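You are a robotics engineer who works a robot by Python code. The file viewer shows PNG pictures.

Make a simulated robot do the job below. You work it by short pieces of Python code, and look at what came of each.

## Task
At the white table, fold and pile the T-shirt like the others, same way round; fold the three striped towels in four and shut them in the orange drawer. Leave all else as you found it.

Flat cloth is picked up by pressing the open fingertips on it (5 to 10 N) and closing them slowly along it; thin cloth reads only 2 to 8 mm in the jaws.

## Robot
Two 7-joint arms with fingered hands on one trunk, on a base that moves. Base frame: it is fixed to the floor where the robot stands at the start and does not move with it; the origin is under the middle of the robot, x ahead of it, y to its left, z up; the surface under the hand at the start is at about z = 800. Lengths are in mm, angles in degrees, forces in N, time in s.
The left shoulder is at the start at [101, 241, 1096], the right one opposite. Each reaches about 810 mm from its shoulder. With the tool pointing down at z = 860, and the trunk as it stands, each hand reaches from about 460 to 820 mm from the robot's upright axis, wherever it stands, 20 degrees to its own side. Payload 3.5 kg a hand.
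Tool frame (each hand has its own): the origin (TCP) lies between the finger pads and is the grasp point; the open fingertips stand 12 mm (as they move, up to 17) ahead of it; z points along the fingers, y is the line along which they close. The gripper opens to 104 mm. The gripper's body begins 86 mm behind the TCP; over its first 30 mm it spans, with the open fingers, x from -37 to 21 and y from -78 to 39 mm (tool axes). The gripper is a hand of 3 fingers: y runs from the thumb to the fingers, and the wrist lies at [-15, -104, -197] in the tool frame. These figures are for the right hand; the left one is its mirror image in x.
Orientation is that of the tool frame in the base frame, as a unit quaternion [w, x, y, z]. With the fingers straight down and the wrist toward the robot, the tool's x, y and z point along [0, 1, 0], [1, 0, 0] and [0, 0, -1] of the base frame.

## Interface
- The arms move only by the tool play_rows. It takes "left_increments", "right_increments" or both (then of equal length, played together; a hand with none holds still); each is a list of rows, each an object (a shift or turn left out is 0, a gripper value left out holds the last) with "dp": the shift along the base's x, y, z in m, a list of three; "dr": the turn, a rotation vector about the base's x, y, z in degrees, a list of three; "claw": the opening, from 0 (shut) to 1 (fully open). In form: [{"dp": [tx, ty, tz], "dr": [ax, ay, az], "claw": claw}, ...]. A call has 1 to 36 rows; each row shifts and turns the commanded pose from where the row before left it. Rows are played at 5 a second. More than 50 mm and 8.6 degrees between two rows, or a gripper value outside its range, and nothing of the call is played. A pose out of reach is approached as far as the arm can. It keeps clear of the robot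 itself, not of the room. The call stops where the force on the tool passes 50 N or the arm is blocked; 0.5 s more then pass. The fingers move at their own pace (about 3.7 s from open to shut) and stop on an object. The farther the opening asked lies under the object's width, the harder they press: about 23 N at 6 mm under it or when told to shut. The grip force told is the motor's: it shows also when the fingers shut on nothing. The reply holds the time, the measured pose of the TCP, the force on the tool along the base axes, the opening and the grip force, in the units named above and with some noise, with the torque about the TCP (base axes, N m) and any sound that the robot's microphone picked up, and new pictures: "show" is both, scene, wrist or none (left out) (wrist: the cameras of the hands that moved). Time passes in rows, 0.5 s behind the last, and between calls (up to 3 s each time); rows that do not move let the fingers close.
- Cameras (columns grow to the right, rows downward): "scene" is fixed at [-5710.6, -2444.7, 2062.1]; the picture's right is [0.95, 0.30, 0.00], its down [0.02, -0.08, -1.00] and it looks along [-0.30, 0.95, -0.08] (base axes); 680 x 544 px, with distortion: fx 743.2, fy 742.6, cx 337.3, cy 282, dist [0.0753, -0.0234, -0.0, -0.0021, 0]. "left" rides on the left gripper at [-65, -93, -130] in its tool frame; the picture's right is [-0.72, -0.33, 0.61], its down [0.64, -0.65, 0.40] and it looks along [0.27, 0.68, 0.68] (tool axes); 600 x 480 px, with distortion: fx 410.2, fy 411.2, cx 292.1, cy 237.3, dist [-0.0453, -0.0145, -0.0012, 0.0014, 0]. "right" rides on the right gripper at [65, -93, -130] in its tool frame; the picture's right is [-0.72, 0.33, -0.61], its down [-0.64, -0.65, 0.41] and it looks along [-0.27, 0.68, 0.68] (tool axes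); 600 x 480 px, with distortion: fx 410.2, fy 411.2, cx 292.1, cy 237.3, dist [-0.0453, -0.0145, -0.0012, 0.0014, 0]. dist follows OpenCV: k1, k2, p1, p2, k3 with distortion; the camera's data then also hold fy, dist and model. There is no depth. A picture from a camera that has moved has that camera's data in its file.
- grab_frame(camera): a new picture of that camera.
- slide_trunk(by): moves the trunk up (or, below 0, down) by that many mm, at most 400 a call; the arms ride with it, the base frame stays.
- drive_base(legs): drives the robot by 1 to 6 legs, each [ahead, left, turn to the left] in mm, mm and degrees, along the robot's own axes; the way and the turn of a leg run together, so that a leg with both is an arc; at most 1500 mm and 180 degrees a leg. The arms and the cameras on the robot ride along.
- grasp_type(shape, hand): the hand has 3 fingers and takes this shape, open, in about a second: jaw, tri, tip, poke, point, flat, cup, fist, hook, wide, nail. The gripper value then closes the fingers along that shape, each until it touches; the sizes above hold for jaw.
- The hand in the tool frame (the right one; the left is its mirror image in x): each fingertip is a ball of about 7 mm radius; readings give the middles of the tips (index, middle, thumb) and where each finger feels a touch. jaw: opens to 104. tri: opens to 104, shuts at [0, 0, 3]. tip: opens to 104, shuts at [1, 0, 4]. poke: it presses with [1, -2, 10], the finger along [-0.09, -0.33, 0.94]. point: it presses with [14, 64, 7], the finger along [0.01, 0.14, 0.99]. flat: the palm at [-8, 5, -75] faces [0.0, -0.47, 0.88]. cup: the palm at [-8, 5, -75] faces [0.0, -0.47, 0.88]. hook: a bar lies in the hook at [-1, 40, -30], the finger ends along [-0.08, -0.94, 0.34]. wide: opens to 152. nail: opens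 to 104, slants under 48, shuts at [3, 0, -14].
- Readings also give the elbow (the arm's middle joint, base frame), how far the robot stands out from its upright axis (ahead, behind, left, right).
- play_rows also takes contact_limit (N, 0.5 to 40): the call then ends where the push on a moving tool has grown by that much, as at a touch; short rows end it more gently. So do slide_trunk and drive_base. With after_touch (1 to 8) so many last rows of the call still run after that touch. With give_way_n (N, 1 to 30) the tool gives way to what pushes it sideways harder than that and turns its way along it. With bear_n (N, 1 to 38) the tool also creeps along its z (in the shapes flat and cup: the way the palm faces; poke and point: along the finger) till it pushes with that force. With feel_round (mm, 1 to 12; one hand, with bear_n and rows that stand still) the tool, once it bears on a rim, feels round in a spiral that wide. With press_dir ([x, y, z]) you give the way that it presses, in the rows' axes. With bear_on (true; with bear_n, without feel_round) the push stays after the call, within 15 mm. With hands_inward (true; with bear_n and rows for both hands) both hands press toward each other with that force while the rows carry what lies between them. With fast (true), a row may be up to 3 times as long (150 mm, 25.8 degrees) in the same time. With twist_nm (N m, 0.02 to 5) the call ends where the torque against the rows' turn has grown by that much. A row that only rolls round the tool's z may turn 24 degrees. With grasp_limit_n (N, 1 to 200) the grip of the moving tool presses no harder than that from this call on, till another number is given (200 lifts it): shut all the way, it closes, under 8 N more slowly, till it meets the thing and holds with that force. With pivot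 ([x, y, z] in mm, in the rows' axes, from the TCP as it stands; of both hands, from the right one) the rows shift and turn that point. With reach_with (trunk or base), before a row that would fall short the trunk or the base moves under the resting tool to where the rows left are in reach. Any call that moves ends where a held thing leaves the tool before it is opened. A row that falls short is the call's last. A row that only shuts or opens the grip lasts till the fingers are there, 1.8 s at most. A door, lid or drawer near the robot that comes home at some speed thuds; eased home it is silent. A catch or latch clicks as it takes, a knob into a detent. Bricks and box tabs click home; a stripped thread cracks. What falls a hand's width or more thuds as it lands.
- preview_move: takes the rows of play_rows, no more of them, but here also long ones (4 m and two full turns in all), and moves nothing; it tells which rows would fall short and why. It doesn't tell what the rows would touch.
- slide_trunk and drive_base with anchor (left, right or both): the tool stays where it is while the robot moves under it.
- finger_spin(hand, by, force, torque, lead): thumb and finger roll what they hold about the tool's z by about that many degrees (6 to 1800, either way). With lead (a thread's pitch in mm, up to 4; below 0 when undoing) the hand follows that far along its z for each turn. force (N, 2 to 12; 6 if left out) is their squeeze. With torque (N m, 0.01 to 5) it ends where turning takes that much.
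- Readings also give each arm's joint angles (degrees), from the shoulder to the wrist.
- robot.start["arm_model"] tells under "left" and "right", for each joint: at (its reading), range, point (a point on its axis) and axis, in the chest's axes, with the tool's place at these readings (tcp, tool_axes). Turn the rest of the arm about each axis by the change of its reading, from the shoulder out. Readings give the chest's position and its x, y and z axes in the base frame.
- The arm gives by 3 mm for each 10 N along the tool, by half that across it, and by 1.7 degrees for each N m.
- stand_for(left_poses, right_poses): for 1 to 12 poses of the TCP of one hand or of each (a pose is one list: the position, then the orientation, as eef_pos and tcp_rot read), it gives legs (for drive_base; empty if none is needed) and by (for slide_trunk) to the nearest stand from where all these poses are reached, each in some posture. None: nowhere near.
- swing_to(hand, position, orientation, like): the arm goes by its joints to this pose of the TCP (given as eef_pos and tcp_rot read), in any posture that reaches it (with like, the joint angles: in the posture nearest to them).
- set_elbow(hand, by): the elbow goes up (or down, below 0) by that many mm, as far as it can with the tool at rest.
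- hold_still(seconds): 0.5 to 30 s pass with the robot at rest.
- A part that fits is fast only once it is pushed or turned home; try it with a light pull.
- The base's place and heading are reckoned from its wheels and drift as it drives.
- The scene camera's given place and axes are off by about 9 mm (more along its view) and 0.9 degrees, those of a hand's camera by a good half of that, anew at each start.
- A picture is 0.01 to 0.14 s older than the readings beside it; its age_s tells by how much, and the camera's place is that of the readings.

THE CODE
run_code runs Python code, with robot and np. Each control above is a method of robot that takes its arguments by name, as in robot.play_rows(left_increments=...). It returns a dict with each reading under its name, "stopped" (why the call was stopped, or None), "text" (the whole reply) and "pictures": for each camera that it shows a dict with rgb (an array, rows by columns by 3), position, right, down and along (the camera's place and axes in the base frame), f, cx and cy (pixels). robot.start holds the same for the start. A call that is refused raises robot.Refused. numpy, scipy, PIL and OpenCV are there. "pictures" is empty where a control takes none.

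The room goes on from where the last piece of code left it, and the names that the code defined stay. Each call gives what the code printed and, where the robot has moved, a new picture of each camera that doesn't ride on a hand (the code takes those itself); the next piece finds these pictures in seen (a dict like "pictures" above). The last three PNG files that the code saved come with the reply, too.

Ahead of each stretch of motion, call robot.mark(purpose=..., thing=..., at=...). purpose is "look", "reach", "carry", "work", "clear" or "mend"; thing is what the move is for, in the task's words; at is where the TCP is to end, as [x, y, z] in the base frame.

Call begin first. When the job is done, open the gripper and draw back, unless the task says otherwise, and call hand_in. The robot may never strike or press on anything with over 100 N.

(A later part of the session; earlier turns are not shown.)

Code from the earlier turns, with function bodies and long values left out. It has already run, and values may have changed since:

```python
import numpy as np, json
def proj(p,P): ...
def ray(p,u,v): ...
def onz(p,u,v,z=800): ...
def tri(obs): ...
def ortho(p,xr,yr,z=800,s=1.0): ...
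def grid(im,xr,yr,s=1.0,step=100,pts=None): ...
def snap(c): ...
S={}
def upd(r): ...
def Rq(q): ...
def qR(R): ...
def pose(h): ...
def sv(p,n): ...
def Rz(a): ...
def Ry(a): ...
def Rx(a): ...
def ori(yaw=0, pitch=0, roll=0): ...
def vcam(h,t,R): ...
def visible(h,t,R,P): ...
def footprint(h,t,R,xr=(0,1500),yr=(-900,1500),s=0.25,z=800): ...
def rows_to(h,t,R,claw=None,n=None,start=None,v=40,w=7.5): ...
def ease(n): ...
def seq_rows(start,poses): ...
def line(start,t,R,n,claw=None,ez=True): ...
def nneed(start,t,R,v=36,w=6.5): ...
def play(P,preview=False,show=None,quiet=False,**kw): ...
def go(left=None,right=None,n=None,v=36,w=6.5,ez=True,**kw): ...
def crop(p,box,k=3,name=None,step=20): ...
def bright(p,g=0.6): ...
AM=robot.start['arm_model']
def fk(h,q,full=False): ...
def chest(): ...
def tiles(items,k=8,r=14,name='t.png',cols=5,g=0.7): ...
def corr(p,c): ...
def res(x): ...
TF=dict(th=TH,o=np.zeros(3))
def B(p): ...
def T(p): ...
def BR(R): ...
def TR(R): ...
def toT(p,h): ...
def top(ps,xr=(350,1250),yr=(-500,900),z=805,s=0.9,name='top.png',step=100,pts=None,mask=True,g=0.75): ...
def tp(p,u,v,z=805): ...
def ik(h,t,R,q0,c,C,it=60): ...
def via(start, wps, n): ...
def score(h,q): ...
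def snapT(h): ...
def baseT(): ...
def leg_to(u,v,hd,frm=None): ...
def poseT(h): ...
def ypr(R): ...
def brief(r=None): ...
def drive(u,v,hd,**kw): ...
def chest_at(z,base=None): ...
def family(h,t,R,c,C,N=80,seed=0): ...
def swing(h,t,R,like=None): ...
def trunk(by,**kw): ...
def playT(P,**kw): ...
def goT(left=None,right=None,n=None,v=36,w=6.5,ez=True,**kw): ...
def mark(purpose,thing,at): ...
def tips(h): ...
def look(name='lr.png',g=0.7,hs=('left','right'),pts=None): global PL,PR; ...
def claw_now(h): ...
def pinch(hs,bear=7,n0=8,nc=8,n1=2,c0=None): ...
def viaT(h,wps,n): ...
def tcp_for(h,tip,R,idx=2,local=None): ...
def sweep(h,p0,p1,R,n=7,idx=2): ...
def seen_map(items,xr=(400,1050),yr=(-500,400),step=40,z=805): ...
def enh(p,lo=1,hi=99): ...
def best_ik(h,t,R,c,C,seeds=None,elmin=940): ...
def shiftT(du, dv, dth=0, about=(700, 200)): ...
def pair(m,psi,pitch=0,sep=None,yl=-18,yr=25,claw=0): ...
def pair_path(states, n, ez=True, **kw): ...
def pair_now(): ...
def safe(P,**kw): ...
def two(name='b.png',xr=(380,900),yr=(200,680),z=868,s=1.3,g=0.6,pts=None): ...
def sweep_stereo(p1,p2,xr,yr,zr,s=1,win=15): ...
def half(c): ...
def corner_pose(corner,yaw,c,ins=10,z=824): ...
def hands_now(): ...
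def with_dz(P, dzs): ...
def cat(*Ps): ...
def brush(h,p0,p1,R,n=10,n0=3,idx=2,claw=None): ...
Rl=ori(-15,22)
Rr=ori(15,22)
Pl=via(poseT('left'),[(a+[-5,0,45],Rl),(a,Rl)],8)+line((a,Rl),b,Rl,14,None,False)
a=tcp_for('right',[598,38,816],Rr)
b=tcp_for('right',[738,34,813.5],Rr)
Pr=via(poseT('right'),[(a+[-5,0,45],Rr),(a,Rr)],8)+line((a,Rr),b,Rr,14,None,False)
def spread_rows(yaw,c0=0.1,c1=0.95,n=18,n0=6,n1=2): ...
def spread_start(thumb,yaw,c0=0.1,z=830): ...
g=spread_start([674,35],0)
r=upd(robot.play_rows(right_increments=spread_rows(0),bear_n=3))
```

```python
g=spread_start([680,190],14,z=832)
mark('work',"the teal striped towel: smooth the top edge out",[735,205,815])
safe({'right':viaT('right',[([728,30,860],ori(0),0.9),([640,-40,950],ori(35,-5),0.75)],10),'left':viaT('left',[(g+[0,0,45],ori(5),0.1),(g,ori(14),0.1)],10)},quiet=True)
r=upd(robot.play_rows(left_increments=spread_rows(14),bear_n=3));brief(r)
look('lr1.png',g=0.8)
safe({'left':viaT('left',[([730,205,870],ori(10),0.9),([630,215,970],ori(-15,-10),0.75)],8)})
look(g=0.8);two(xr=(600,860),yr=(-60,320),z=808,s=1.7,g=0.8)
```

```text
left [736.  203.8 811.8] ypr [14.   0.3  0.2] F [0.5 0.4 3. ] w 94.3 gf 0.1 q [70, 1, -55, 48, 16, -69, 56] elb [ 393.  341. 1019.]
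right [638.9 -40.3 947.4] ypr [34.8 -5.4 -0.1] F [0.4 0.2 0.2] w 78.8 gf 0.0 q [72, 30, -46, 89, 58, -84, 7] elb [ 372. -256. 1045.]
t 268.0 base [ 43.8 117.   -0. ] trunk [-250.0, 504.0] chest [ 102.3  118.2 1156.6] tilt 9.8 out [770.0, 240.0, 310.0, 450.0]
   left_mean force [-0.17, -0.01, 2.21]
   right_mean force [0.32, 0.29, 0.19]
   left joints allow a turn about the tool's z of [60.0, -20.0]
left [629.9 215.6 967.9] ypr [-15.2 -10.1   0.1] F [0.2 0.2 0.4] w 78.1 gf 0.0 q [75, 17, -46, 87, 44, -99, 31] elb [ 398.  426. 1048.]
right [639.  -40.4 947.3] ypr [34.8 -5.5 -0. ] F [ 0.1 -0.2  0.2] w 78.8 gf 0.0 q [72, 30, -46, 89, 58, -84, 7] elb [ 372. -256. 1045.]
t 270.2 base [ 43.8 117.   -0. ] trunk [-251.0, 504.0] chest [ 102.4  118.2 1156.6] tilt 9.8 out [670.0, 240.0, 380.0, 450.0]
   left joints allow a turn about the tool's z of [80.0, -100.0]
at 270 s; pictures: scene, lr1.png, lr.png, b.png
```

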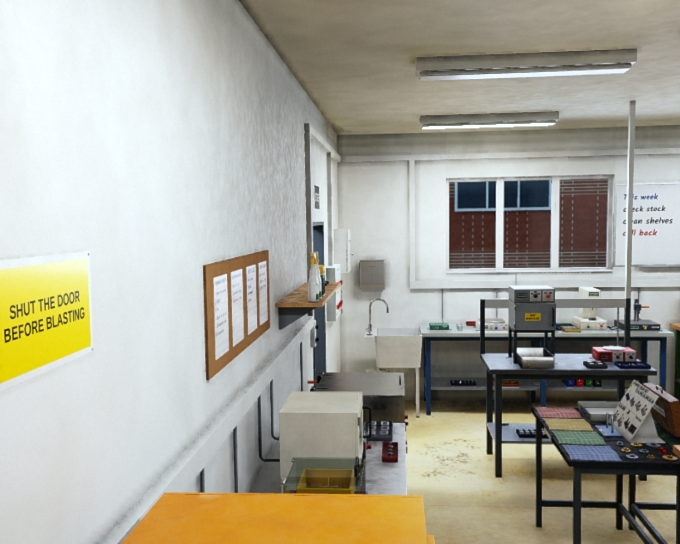

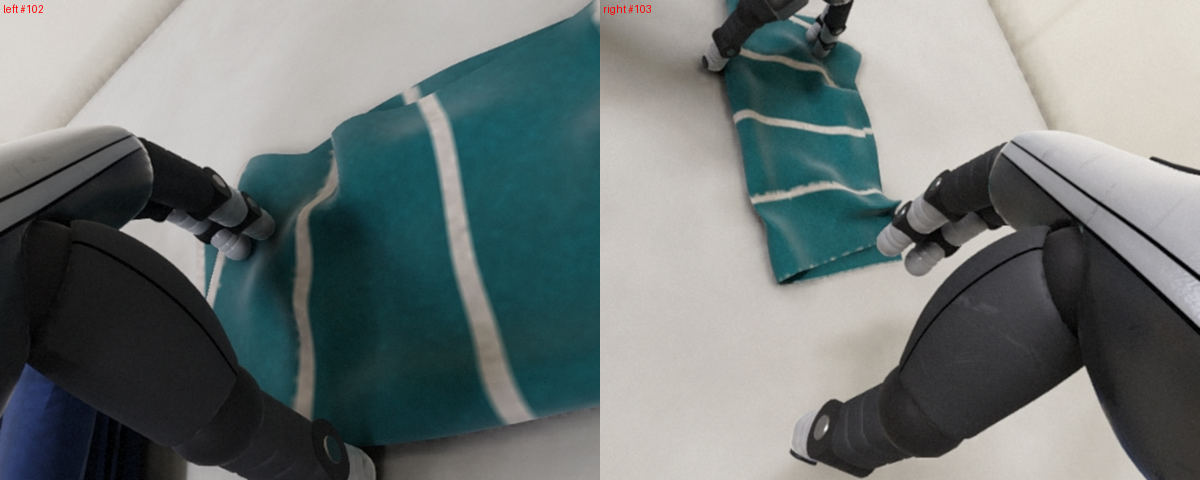

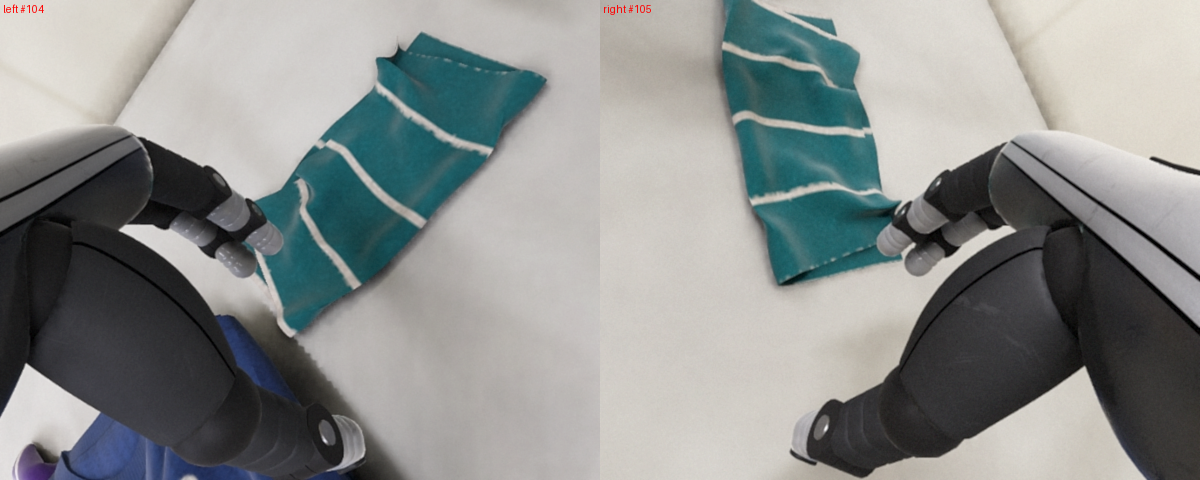

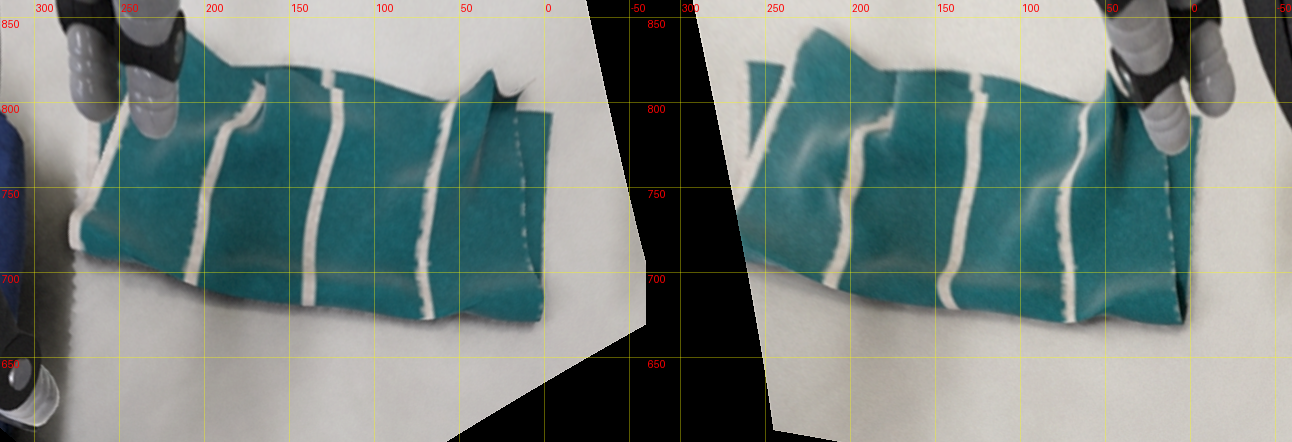

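```python
def path_ik(h,poses,z,base=None,q0=None,verbose=True):
    c,C=chest_at(z,base);q=np.array(S[h+'_joint angles'] if q0 is None else q0);lim=np.array(AM[h]['range'])
    for t,R in poses:
        q,e,el=ik(h,t,R,q,c,C)
        if verbose:print(np.round(t),ypr(R).round(),'err',round(e),q.round(),el.round())
    return q
TILT=[[906,1100,1134,1156,1186,1219,1375,1479,1585,1660],[25,13.16,11.1,9.8,8.3,6.7,1.9,0.5,0.1,0]]
for z in(1106,1156):
    print(z)
    path_ik('left',[([828,222,825],ori(0,25)),([600,200,950],ori(0,25)),([420,200,880],ori(0,50)),([370,200,815],ori(0,62)),([403,200,804],ori(0,62)),([450,200,900],ori(0,35)),([530,200,930],ori(0,0)),([645,200,835],ori(0,-32))],z)
```

```text
1106
[828 222 825] [ 0. 25.  0.] err 0 [ 69.   8. -49.  57.   1. -47.  49.] [408. 377. 950.]
[600 200 950] [ 0. 25.  0.] err 0 [  60.   18.  -49.  127.    0. -103.   52.] [373. 432. 915.]
[420 200 880] [ 0. 50.  0.] err 12 [  38.   27.  -97.  141.  -72. -106.   70.] [263. 468. 845.]
[370 200 815] [ 0. 62.  0.] err 0 [  31.   30. -109.  125.  -92. -106.   86.] [222. 484. 837.]
[403 200 804] [ 0. 62.  0.] err 0 [  34.   30. -106.  122.  -86. -104.   90.] [238. 486. 843.]
[450 200 900] [ 0. 35.  0.] err 35 [  37.   14.  -76.  141.  -51. -111.   52.] [275. 406. 832.]
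[530 200 930] [ 0. -0.  0.] err 31 [  35.  -20.  -22.  130.  -27. -112.    3.] [275. 244. 852.]
[645 200 835] [  0. -32.   0.] err 0 [  69.  -19.    3.   58.  -15. -110.    8.] [400. 261. 967.]
1156
[828 222 825] [ 0. 25.  0.] err 0 [ 68.   1. -49.  36.  -4. -33.  53.] [ 395.  340. 1010.]
[600 200 950] [ 0. 25.  0.] err 0 [ 50.  19. -50. 122.  -5. -93.  52.] [330. 437. 941.]
[420 200 880] [ 0. 50.  0.] err 0 [ 19.  31. -82. 135. -72. -87.  75.] [177. 491. 885.]
[370 200 815] [ 0. 62.  0.] err 0 [ 12.  31. -89. 114. -96. -90.  97.] [140. 488. 879.]
[403 200 804] [ 0. 62.  0.] err 0 [ 15.  30. -87. 110. -92. -87. 100.] [157. 484. 879.]
[450 200 900] [ 0. 35.  0.] err 6 [ 23.  24. -68. 141. -46. -93.  58.] [205. 457. 877.]
[530 200 930] [ 0. -0.  0.] err 0 [  59.   21.  -51.  122.   24. -112.   60.] [360. 442. 978.]
[645 200 835] [  0. -32.   0.] err 0 [ 76.   1. -49.  44.  42. -92.  31.] [ 411.  341. 1046.]
at 270 s; pictures: none, as the robot has not moved
```

```python
TH_=np.array([0,-26,3.])
Rp=ori(0,26)
a=tcp_for('left',[808,219,826],Rp,local=TH_);b=tcp_for('right',[787,20,826],Rp,local=TH_)
mark('work',"the teal striped towel: draw the top edge straight",a+[0,34,-12])
safe({'left':viaT('left',[(a+[-12,0,40],Rp,0.35),(a,Rp,0.35)],10),'right':viaT('right',[(b+[-12,0,40],Rp,0.35),(b,Rp,0.35)],10)},quiet=True)
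def dT(d,n): 
    d=Rz(TF['th']).apply(np.array(d,float))/n/1000;return [dict(dp=[float(x) for x in d]) for i in range(n)]
r=upd(robot.play_rows(left_increments=[{}]*7+dT([-6,34,0],8),right_increments=[{}]*7+dT([-6,-24,0],8),bear_n=2.5,press_dir=[0,0,-1]));brief(r)
look('lr1.png',g=0.8)
tl,tr=poseT('left')[0],poseT('right')[0]
safe({'left':viaT('left',[(tl+[-10,-3,50],Rp,0.35),([620,240,970],ori(-20,-5),0.35)],9),'right':viaT('right',[(tr+[-10,3,50],Rp,0.35),([660,10,960],ori(35,-5),0.8)],9)})
look(g=0.8);two(xr=(600,860),yr=(-60,320),z=808,s=1.7,g=0.8)
```

```text
left [824.1 251.5 823.3] ypr [ 0.2 25.9 -0.7] F [-0.7 -1.8  3.7] w 35.7 gf 0.1 q [67, 5, -49, 39, -2, -31, 51] elb [ 386.  363. 1004.]
right [802.   -4.6 823.5] ypr [ 0.2 25.9 -0.3] F [-0.3  0.3 -0.2] w 35.7 gf 0.1 q [62, 8, -48, 52, -5, -39, 53] elb [ 372. -142.  982.]
t 276.2 base [ 43.8 117.   -0. ] trunk [-251.0, 504.0] chest [ 102.   118.  1156.6] tilt 9.8 out [830.0, 240.0, 320.0, 340.0]
   left joints allow a turn about the tool's z of [20.0, -30.0]
   right joints allow a turn about the tool's z of [40.0, -30.0]
left [619.3 241.2 967.9] ypr [-20.1  -4.9   0.5] F [ 0.3  0.  -0.3] w 35.1 gf 0.0 q [71, 24, -45, 97, 46, -95, 28] elb [ 380.  465. 1036.]
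right [660.4  10.6 959.9] ypr [34.7 -5.   0. ] F [ 0.4 -0.1 -0.4] w 84.2 gf 0.0 q [76, 21, -47, 80, 54, -85, 8] elb [ 395. -209. 1054.]
t 278.5 base [ 43.8 117.   -0. ] trunk [-251.0, 504.0] chest [ 102.5  118.3 1156.6] tilt 9.8 out [690.0, 240.0, 420.0, 400.0]
   left joints allow a turn about the tool's z of [100.0, -120.0]
   right joints allow a turn about the tool's z of [110.0, -60.0]
at 279 s; pictures: scene, lr1.png, lr.png, b.png
```

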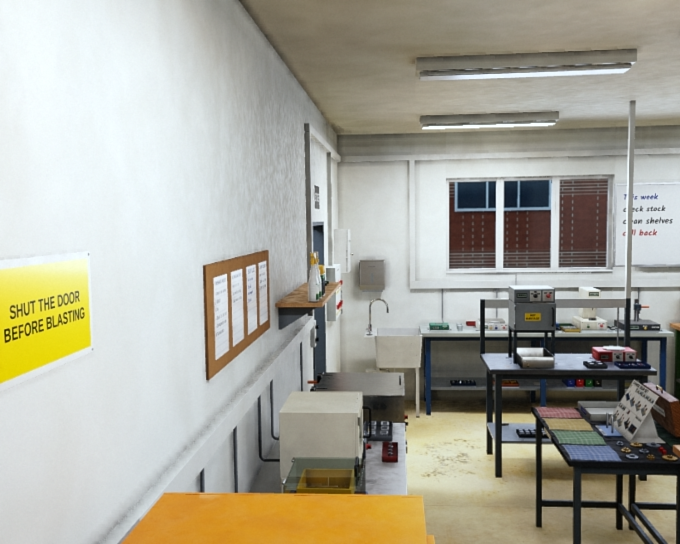

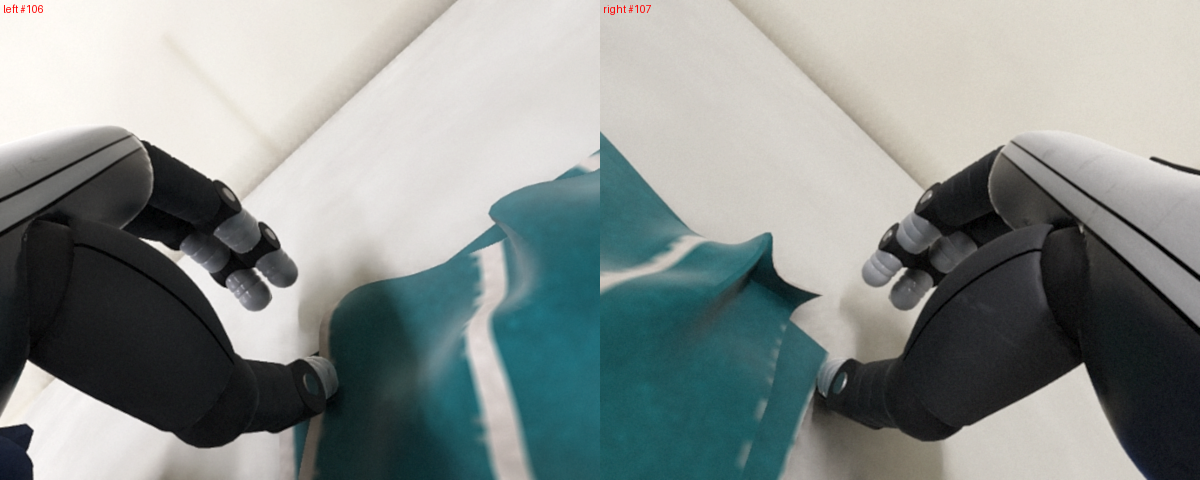

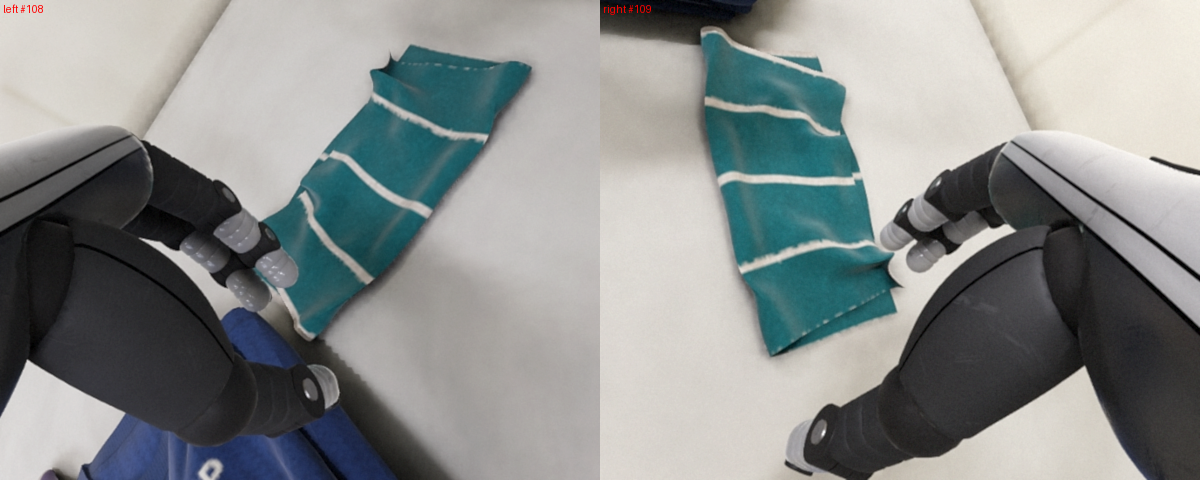

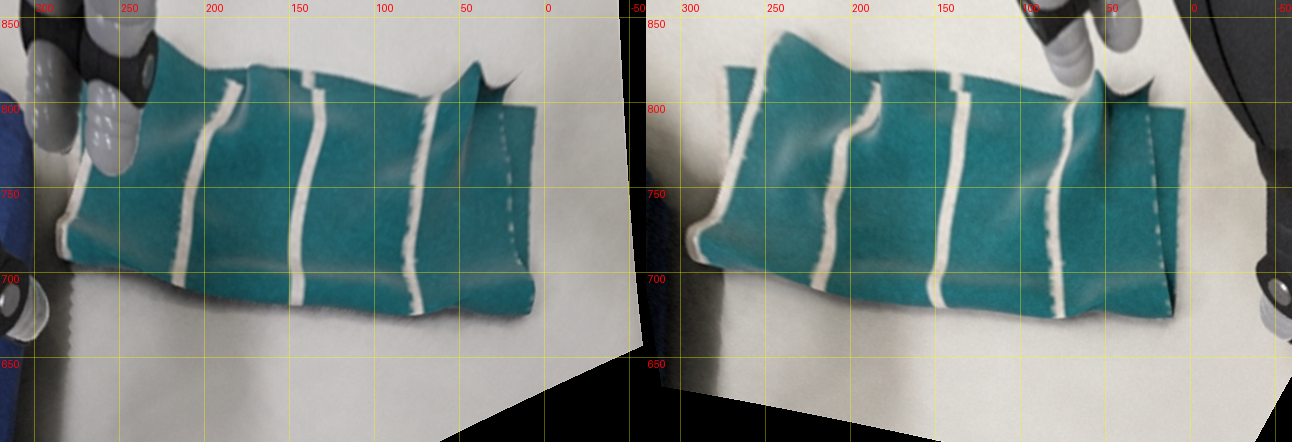

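```python
def rowsT(h,poses):
    return seq_rows(pose(h),[(B(q[0]),BR(q[1]),q[2] if len(q)>2 else None) for q in poses])
def rel_rows(start,poses):
    return seq_rows((B(start[0]),BR(start[1])),[(B(q[0]),BR(q[1]),q[2] if len(q)>2 else None) for q in poses])
g=np.array([745,142,830.])
mark('work',"the teal striped towel: slide it to the edge for the second fold",[525,160,815])
Pr=viaT('right',[(g+[-10,-10,45],ori(80),0.85),(g,ori(84),0.85)],10)
Pl=viaT('left',[([520,400,1020],ori(-30,10),0.35)],10)
sl=via((g,ori(84)),[([690,118,830],ori(62)),([600,120,830],ori(22)),([540,155,830],ori(2)),([523,162,830],ori(0))],18)
r=playT({'right':Pr+sl,'left':Pl+[Pl[-1]]*18},preview=True)
```

```text
right hand would fall short: row 6, 7, 8, 9, 10 (row 6: the arm is stretched; short by 8.0 mm and 2.0 degrees; another posture of the arm reaches the last pose; with reach_with the robot looks for a place from which the rows are in reach)
left fingertips at the last pose, as now bent (base frame): [[450.0, 479.0, 1021.0], [455.0, 495.0, 1020.0], [402.0, 499.0, 1013.0]]
right fingertips at the last pose, as now bent (base frame): [[529.0, 277.0, 826.0], [533.0, 261.0, 826.0], [434.0, 249.0, 827.0]]
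at 279 s; pictures: scene
```

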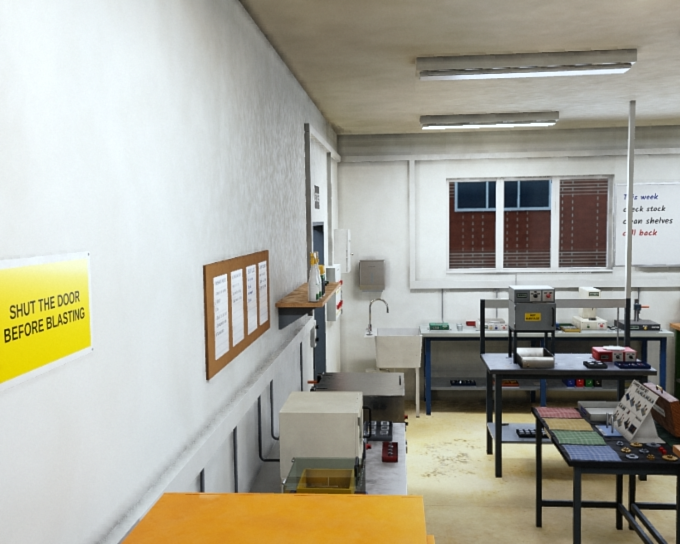

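```python
g=np.array([738,140,830.]);y0=45
Pr=viaT('right',[(g+[-10,-10,45],ori(y0),0.85),(g,ori(y0),0.85)],8)
Pl=viaT('left',[([500,420,1030],ori(-30,10),0.35)],8)
sl=via((g,ori(y0)),[([685,122,830],ori(y0-22)),([600,128,830],ori(y0-62)),([540,165,830],ori(y0-82)),([523,174,830],ori(y0-84))],18)
r=playT({'right':Pr+sl,'left':Pl+[Pl[-1]]*18},preview=True)
if 'every row' in r['text']:
    safe({'right':Pr,'left':Pl},quiet=True)
    r=upd(robot.play_rows(right_increments=[{}]*8+rel_rows((g,ori(y0)),sl),bear_n=3.5));brief(r)
    look(g=0.8)
```

```text
right hand would fall short: row 7, 8 (row 7: the arm is stretched; short by 6.0 mm and 0.0 degrees; another posture of the arm reaches the last pose; with reach_with the robot looks for a place from which the rows are in reach)
left fingertips at the last pose, as now bent (base frame): [[426.0, 494.0, 1030.0], [431.0, 510.0, 1030.0], [379.0, 515.0, 1023.0]]
right fingertips at the last pose, as now bent (base frame): [[527.0, 256.0, 826.0], [520.0, 241.0, 826.0], [435.0, 294.0, 827.0]]
at 279 s; pictures: scene
```

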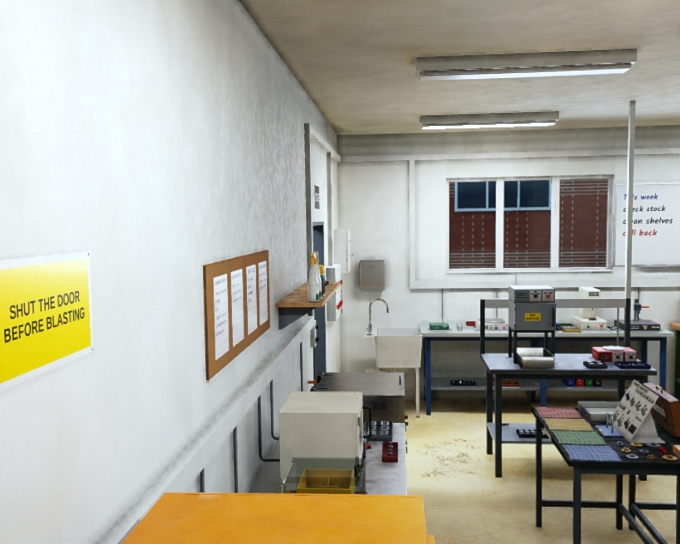

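```python
g=np.array([735,112,830.]);y0=33
Pr=viaT('right',[(g+[-10,-10,45],ori(y0),0.7),(g,ori(y0),0.7)],8)
sl=via((g,ori(y0)),[([675,100,830],ori(y0-22)),([575,120,830],ori(y0-62)),([510,163,830],ori(y0-82)),([491,174,830],ori(y0-84))],18)
r=playT({'right':Pr+sl,'left':Pl+[Pl[-1]]*18},preview=True)
if 'every row' in r['text']:
    safe({'right':Pr,'left':Pl},quiet=True)
    r=upd(robot.play_rows(right_increments=[{}]*8+rel_rows((g,ori(y0)),sl),bear_n=3.5));brief(r)
    look(g=0.8)
```

```text
every row is in reach
left fingertips at the last pose, as now bent (base frame): [[426.0, 494.0, 1030.0], [431.0, 510.0, 1030.0], [379.0, 515.0, 1023.0]]
right fingertips at the last pose, as now bent (base frame): [[492.0, 239.0, 826.0], [481.0, 226.0, 826.0], [410.0, 296.0, 827.0]]
left [ 500.6  419.4 1030.5] ypr [-30.    9.9  -0.2] F [ 0.3 -0.5 -0.4] w 35.1 gf 0.0 q [34, 70, -2, 128, 80, -73, 11] elb [ 189.  642. 1072.]
right [526.8 151.6 812.3] ypr [-45.1   0.6   0.3] F [0.8 0.1 4.5] w 73.5 gf 0.0 q [44, -17, -52, 78, -22, -116, 88] elb [296. -11. 931.]
t 286.1 base [ 43.8 117.   -0. ] trunk [-251.0, 504.0] chest [ 102.6  118.  1156.4] tilt 9.8 out [540.0, 240.0, 600.0, 310.0]
   right hand out of reach, approached as far as the arm can row 24 (row 24: the arm would meet the robot's body; short by 7.0 mm and 2.0 degrees)
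   right joints allow a turn about the tool's z of [0.0, -200.0]
at 286 s; pictures: scene, lr.png
```

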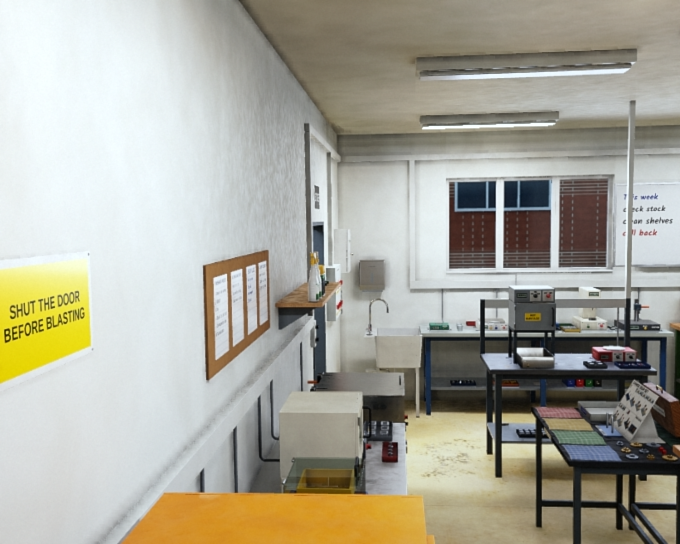

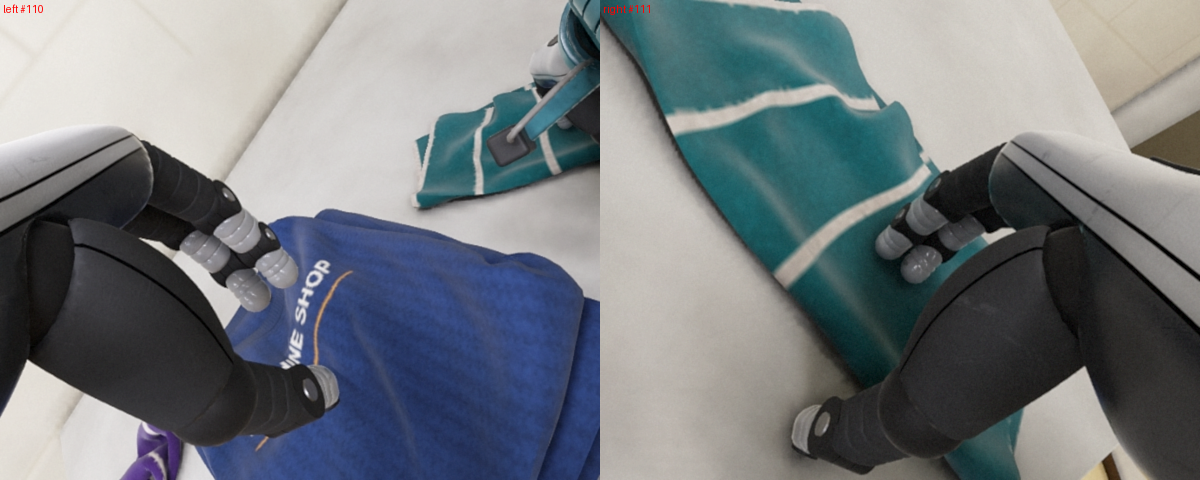

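```python
two(xr=(360,760),yr=(-40,330),z=808,s=1.7,g=0.8,pts=tips('right'))
```

```text
at 286 s; pictures: b.png
```

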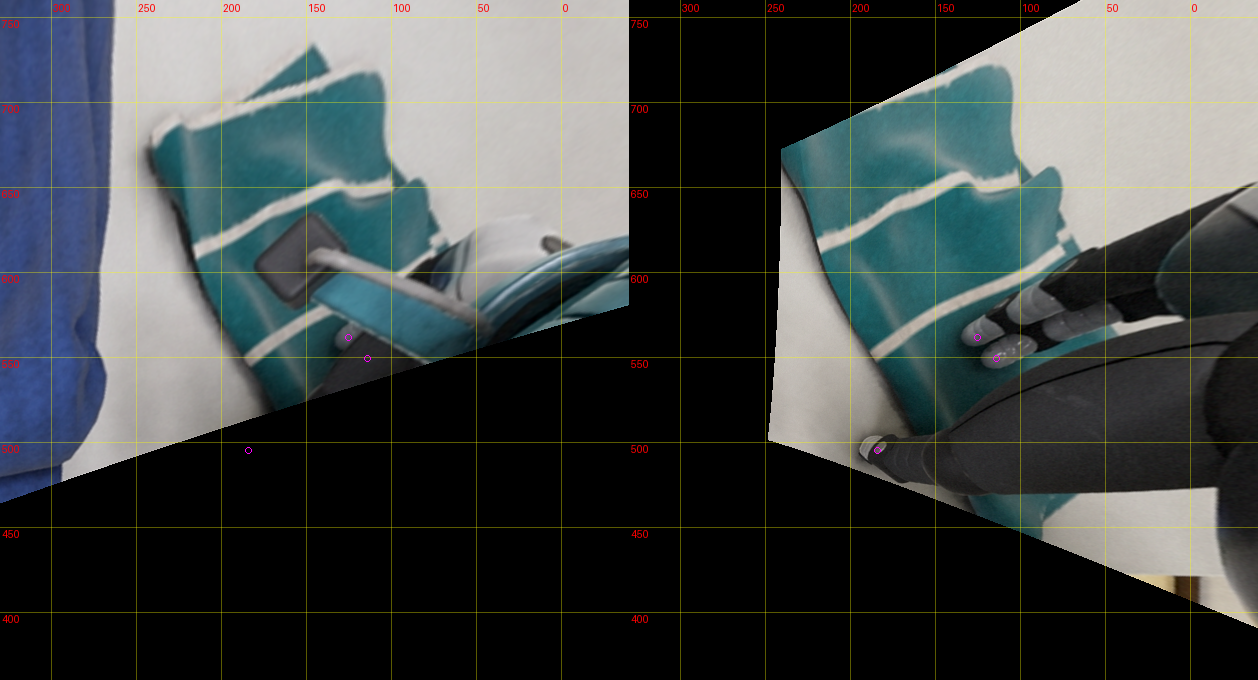

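```python
mark('mend',"the teal striped towel: finish sliding it to the edge",[500,150,815])
safe({'right':viaT('right',[([535,135,860],ori(-35),0.7),([530,90,900],ori(28,-5),0.7)],12)})
look(g=0.8);two(xr=(400,760),yr=(-60,300),z=808,s=1.7,g=0.8)
```

```text
NOT PLAYED: right hand would fall short: row 1, 2, 3 (row 1: the arm would meet the robot's body; short by 16.0 mm and 3.0 degrees; another posture of the arm reaches the last pose; with reach_with the robot looks for a place from which the rows are in reach)
right fingertips at the last pose, as now bent (base frame): [[534.0, 225.0, 890.0], [544.0, 212.0, 890.0], [472.0, 163.0, 899.0]]
Traceback (most recent call last):
  File "code90", line 3, in <module>
    safe({'right':viaT('right',[([535,135,860],ori(-35),0.7),([530,90,900],ori(28,-5),0.7)],12)})
    ~~~~^^^^^^^^^^^^^^^^^^^^^^^^^^^^^^^^^^^^^^^^^^^^^^^^^^^^^^^^^^^^^^^^^^^^^^^^^^^^^^^^^^^^^^^^^
  File "code50", line 28, in safe
    if 'every row' not in r['text']: print('NOT PLAYED:',r['text']);raise RuntimeError('out of reach')
                                                                    ^^^^^^^^^^^^^^^^^^^^^^^^^^^^^^^^^^
RuntimeError: out of reach
at 286 s; pictures: scene
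```

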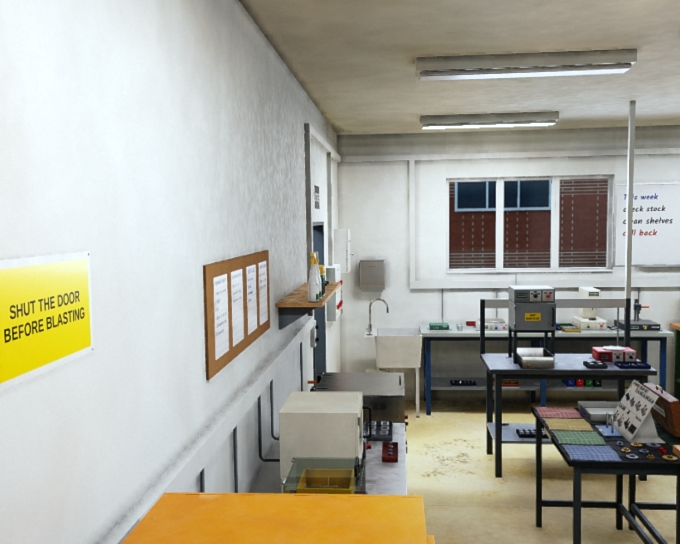

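```python
for wp in([530,138,832,-38,3],[535,130,835,-35,5],[540,125,835,-30,8]):
    P={'right':line(poseT('right'),wp[:3],ori(wp[3],wp[4]),2,None,False)};P['right']+=via(P['right'][-1],[([535,105,880],ori(0,3),0.7),([530,90,900],ori(28,-5),0.7)],11)
    r=playT(P,preview=True)
    if 'every row' in r['text']:
        playT(P);look(g=0.8);two(xr=(400,760),yr=(-60,300),z=808,s=1.7,g=0.8);break
```

```text
every row is in reach
right fingertips at the last pose, as now bent (base frame): [[534.0, 225.0, 890.0], [544.0, 212.0, 890.0], [472.0, 163.0, 899.0]]
left [ 500.7  419.6 1030.2] ypr [-30.    9.9  -0.2] F [ 0.2 -0.8 -0.4] w 35.1 gf 0.1 q [34, 70, -2, 128, 80, -73, 11] elb [ 189.  642. 1071.]
right [530.2  90.3 898.1] ypr [28.2 -5.2 -0.4] F [-0.1  0.5 -0.3] w 74.5 gf 0.0 q [58, 16, -50, 111, 34, -97, 34] elb [ 355. -183.  968.]
t 289.3 base [ 43.8 117.   -0. ] trunk [-250.0, 504.0] chest [ 102.5  118.2 1156.3] tilt 9.8 out [560.0, 240.0, 600.0, 370.0]
   right joints allow a turn about the tool's z of [150.0, -140.0]
at 289 s; pictures: scene, lr.png, b.png
```

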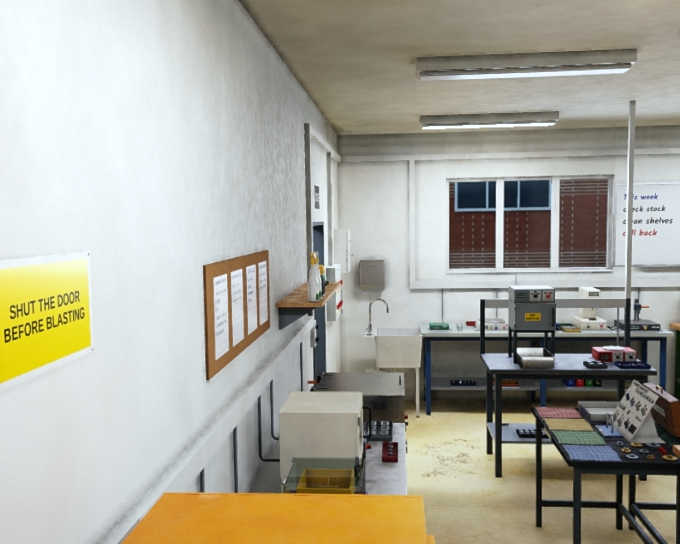

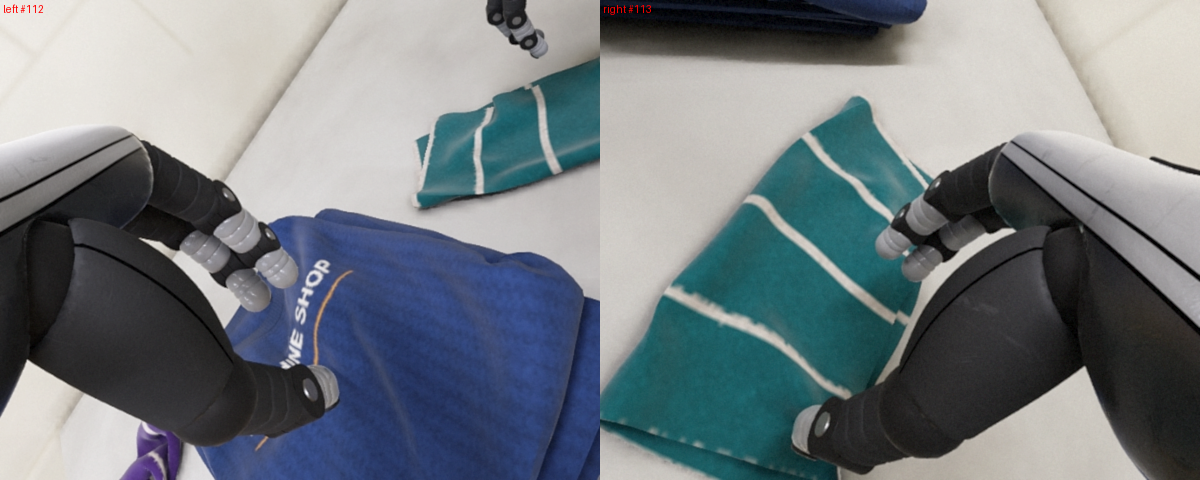

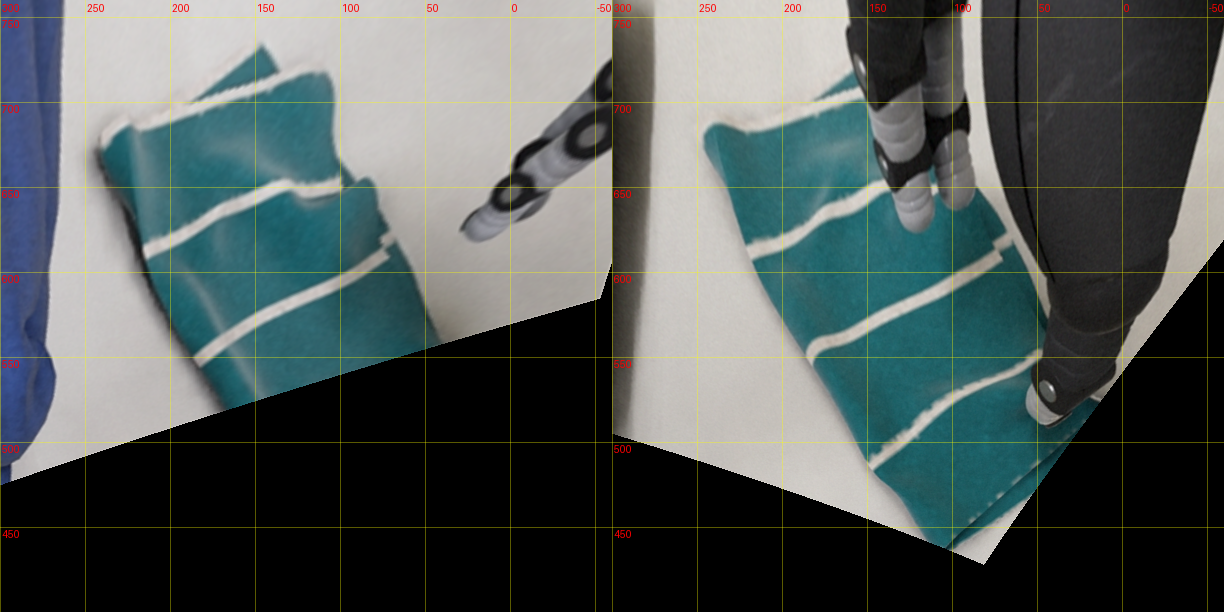

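```python
g=np.array([585,125,832.]);R0=ori(30,2.5)
Pr=viaT('right',[(g,R0,0.7)],5)
sl=line((g,R0),[518,160,832],ori(-1,2.5),8)
mark('work',"the teal striped towel: slide it to the edge for the second fold",[518,160,815])
r=playT({'right':Pr+sl},preview=True)
safe({'right':Pr},quiet=True)
r=upd(robot.play_rows(right_increments=[{}]*9+rel_rows((g,R0),sl),bear_n=4));brief(r)
Pr=viaT('right',[([522,155,850],ori(0,2),0.7),([520,-20,930],ori(55,-5),0.35)],12)
Pl=viaT('left',[([450,300,1000],ori(-10,25),0.4),([385,180,900],ori(0,48),0.4)],12)
r=playT({'right':Pr,'left':Pl},preview=True)
```

```text
every row is in reach
right fingertips at the last pose, as now bent (base frame): [[519.0, 272.0, 829.0], [523.0, 255.0, 829.0], [434.0, 248.0, 827.0]]
left [ 500.6  419.6 1030.2] ypr [-30.    9.9  -0.2] F [ 0.3 -0.5 -0.3] w 35.1 gf 0.0 q [34, 70, -2, 128, 80, -73, 11] elb [ 189.  642. 1071.]
right [518.5 161.  813.7] ypr [-1.2  2.   0.1] F [ 0.8 -1.2  5.5] w 72.9 gf 0.0 q [44, -1, -60, 100, -5, -98, 60] elb [302. -94. 911.]
t 294.5 base [ 43.8 117.   -0. ] trunk [-250.0, 504.0] chest [ 102.4  118.2 1156.3] tilt 9.8 out [550.0, 240.0, 600.0, 300.0]
   right joints allow a turn about the tool's z of [40.0, -170.0]
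left hand would fall short: row 3, 4, 5, 6, 7, 8, 9, 10, 11, 12 (row 3: joint 4 at its end (1 is at the shoulder); short by 5.0 mm and 1.0 degrees; the last pose is in reach with the trunk moved by 150.0 mm; with reach_with the robot looks for a place from which the rows are in reach)
left fingertips at the last pose, as now bent (base frame): [[365.0, 246.0, 916.0], [361.0, 263.0, 916.0], [329.0, 244.0, 878.0]]
right fingertips at the last pose, as now bent (base frame): [[531.0, 124.0, 920.0], [548.0, 117.0, 920.0], [505.0, 41.0, 928.0]]
at 295 s; pictures: scene
```

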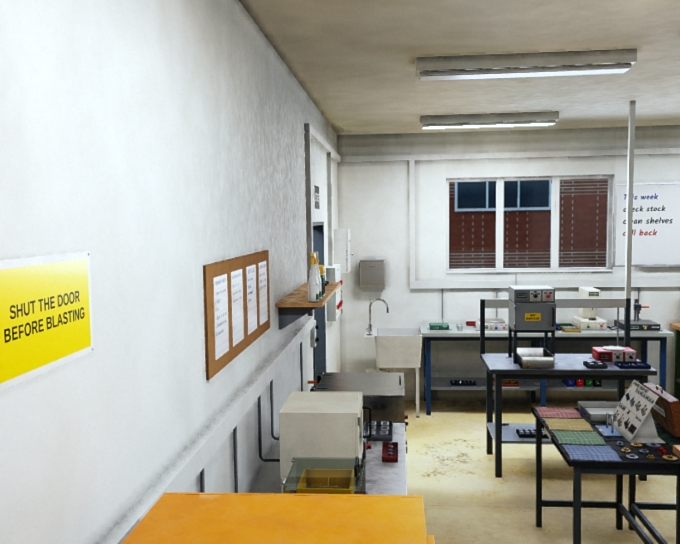

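```python
mark('work',"the teal striped towel: slide it along the edge",[518,-110,815])
r=upd(robot.play_rows(right_increments=[{}]+dT([0,-270,0],10),bear_n=4));brief(r)
Pr=viaT('right',[([515,-110,850],ori(0,4),0.6),([450,-115,890],ori(0,25),0.45),([372,-118,850],ori(0,50),0.4)],12)
Pl=viaT('left',[([520,150,950],ori(-65,-5),0.35)],12)
r=playT({'right':Pr,'left':Pl},preview=True)
```

```text
left [ 500.5  420.  1030.1] ypr [-30.   10.   -0.2] F [ 0.4 -0.9 -0.6] w 35.1 gf 0.0 q [34, 70, -2, 128, 80, -73, 11] elb [ 189.  642. 1071.]
right [ 518.2 -107.9  814.1] ypr [-1.1  1.9  0. ] F [-0.4  1.6  5.5] w 76.4 gf 10.1 q [27, 42, -34, 125, 18, -82, 48] elb [ 216. -313.  937.]
t 297.3 base [ 43.8 117.   -0. ] trunk [-250.0, 504.0] chest [ 102.3  118.7 1156.3] tilt 9.8 out [550.0, 240.0, 600.0, 510.0]
   right joints allow a turn about the tool's z of [80.0, -230.0]
right hand would fall short: row 5, 6, 7, 8, 9, 10, 11, 12 (row 5: joint 4 at its end (1 is at the shoulder); short by 11.0 mm and 3.0 degrees; another posture of the arm reaches the last pose; with reach_with the robot looks for a place from which the rows are in reach)
left fingertips at the last pose, as now bent (base frame): [[493.0, 225.0, 944.0], [506.0, 236.0, 944.0], [466.0, 270.0, 950.0]]
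right fingertips at the last pose, as now bent (base frame): [[427.0, -35.0, 878.0], [431.0, -51.0, 878.0], [374.0, -53.0, 811.0]]
at 297 s; pictures: scene
```

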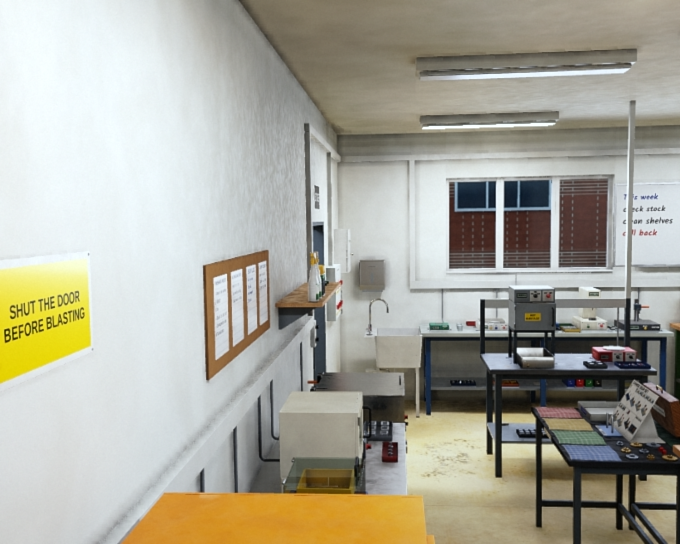

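```python
mark('reach',"the teal striped towel's overhanging end",[403,-115,804])
trunk(60)
Pr=viaT('right',[([440,-112,880],ori(0,25),0.45),([372,-115,845],ori(0,48),0.4),([358,-115,818],ori(0,60),0.4)],13)
Pl=viaT('left',[([500,130,960],ori(-65,-8),0.35)],13)
safe({'right':Pr,'left':Pl})
look(g=0.8);two(xr=(340,720),yr=(-280,80),z=806,s=1.7,g=0.8)
```

```text
STOPPED the held thing left the tool; the commanded pose is now the measured one
left [ 501.6  420.  1045.1] ypr [-30.    9.8  -0.3] F [ 0.7 -1.1 -0.3] w 35.1 gf 0.0 q [36, 72, -4, 127, 81, -72, 11] elb [ 186.  645. 1092.]
right [ 518.9 -109.2  827.2] ypr [-1.2  2.1  0.1] F [0.2 0.1 0.3] w 73.9 gf 0.1 q [25, 40, -30, 125, 17, -83, 45] elb [ 208. -305.  941.]
t 298.2 base [ 43.9 117.   -0. ] trunk [-263.0, 491.0] chest [ 101.1  118.2 1169.1] tilt 9.3 out [550.0, 240.0, 600.0, 500.0]
NOT PLAYED: right hand would fall short: row 4, 5, 6, 7, 8 (row 4: joint 4 at its end (1 is at the shoulder); short by 4.0 mm and 1.0 degrees; another posture of the arm reaches the last pose; with reach_with the robot looks for a place from which the rows are in reach)
left fingertips at the last pose, as now bent (base frame): [[475.0, 201.0, 954.0], [489.0, 211.0, 955.0], [448.0, 245.0, 963.0]]
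right fingertips at the last pose, as now bent (base frame): [[407.0, -35.0, 856.0], [410.0, -52.0, 855.0], [364.0, -51.0, 780.0]]
Traceback (most recent call last):
  File "code94", line 6, in <module>
    safe({'right':Pr,'left':Pl})
    ~~~~^^^^^^^^^^^^^^^^^^^^^^^^
  File "code50", line 28, in safe
    if 'every row' not in r['text']: print('NOT PLAYED:',r['text']);raise RuntimeError('out of reach')
                                                                    ^^^^^^^^^^^^^^^^^^^^^^^^^^^^^^^^^^
RuntimeError: out of reach
at 298 s; pictures: scene
```

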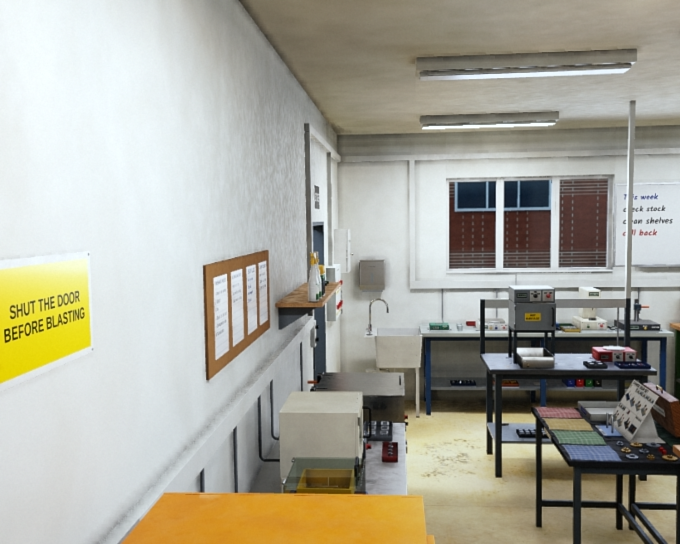

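```python
trunk(50)
Pr=viaT('right',[([440,-112,878],ori(0,25),0.45),([372,-115,845],ori(0,48),0.4),([358,-115,818],ori(0,60),0.4)],13)
Pl=viaT('left',[([500,130,960],ori(-65,-8),0.35)],13)
safe({'right':Pr,'left':Pl})
look(g=0.8);two(xr=(340,720),yr=(-280,80),z=806,s=1.7,g=0.8)
```

```text
left [ 499.5  420.1 1095.9] ypr [-30.    9.9  -0.1] F [ 0.4 -0.7 -0.3] w 35.1 gf 0.0 q [40, 72, -12, 124, 81, -70, 10] elb [ 181.  643. 1149.]
right [ 518.3 -109.8  878.3] ypr [-1.2  2.3  0.1] F [-0.5 -0.2  0.4] w 74.3 gf 0.1 q [20, 30, -22, 121, 14, -85, 34] elb [ 190. -266.  965.]
t 299.5 base [ 43.8 117.   -0. ] trunk [-313.0, 441.0] chest [  83.7  118.2 1219.5] tilt 6.7 out [550.0, 240.0, 600.0, 460.0]
left [499.7 130.2 961.4] ypr [-65.1  -8.2   0. ] F [-0.4  0.6  0.4] w 35.1 gf 0.2 q [63, 18, -56, 102, 60, -86, 1] elb [ 356.  433. 1067.]
right [ 357.2 -114.3  819.2] ypr [-0.5 59.8  0.7] F [ 0.3  1.2 -1.2] w 41.6 gf 0.0 q [-30, 35, -32, 107, -120, -56, 135] elb [ -30. -282.  996.]
t 302.9 base [ 43.8 117.   -0. ] trunk [-313.0, 441.0] chest [  83.2  118.2 1219. ] tilt 6.7 out [500.0, 240.0, 380.0, 480.0]
   left joints allow a turn about the tool's z of [110.0, -170.0]
   right joints allow a turn about the tool's z of [100.0, -160.0]
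at 303 s; pictures: scene, lr.png, b.png
```

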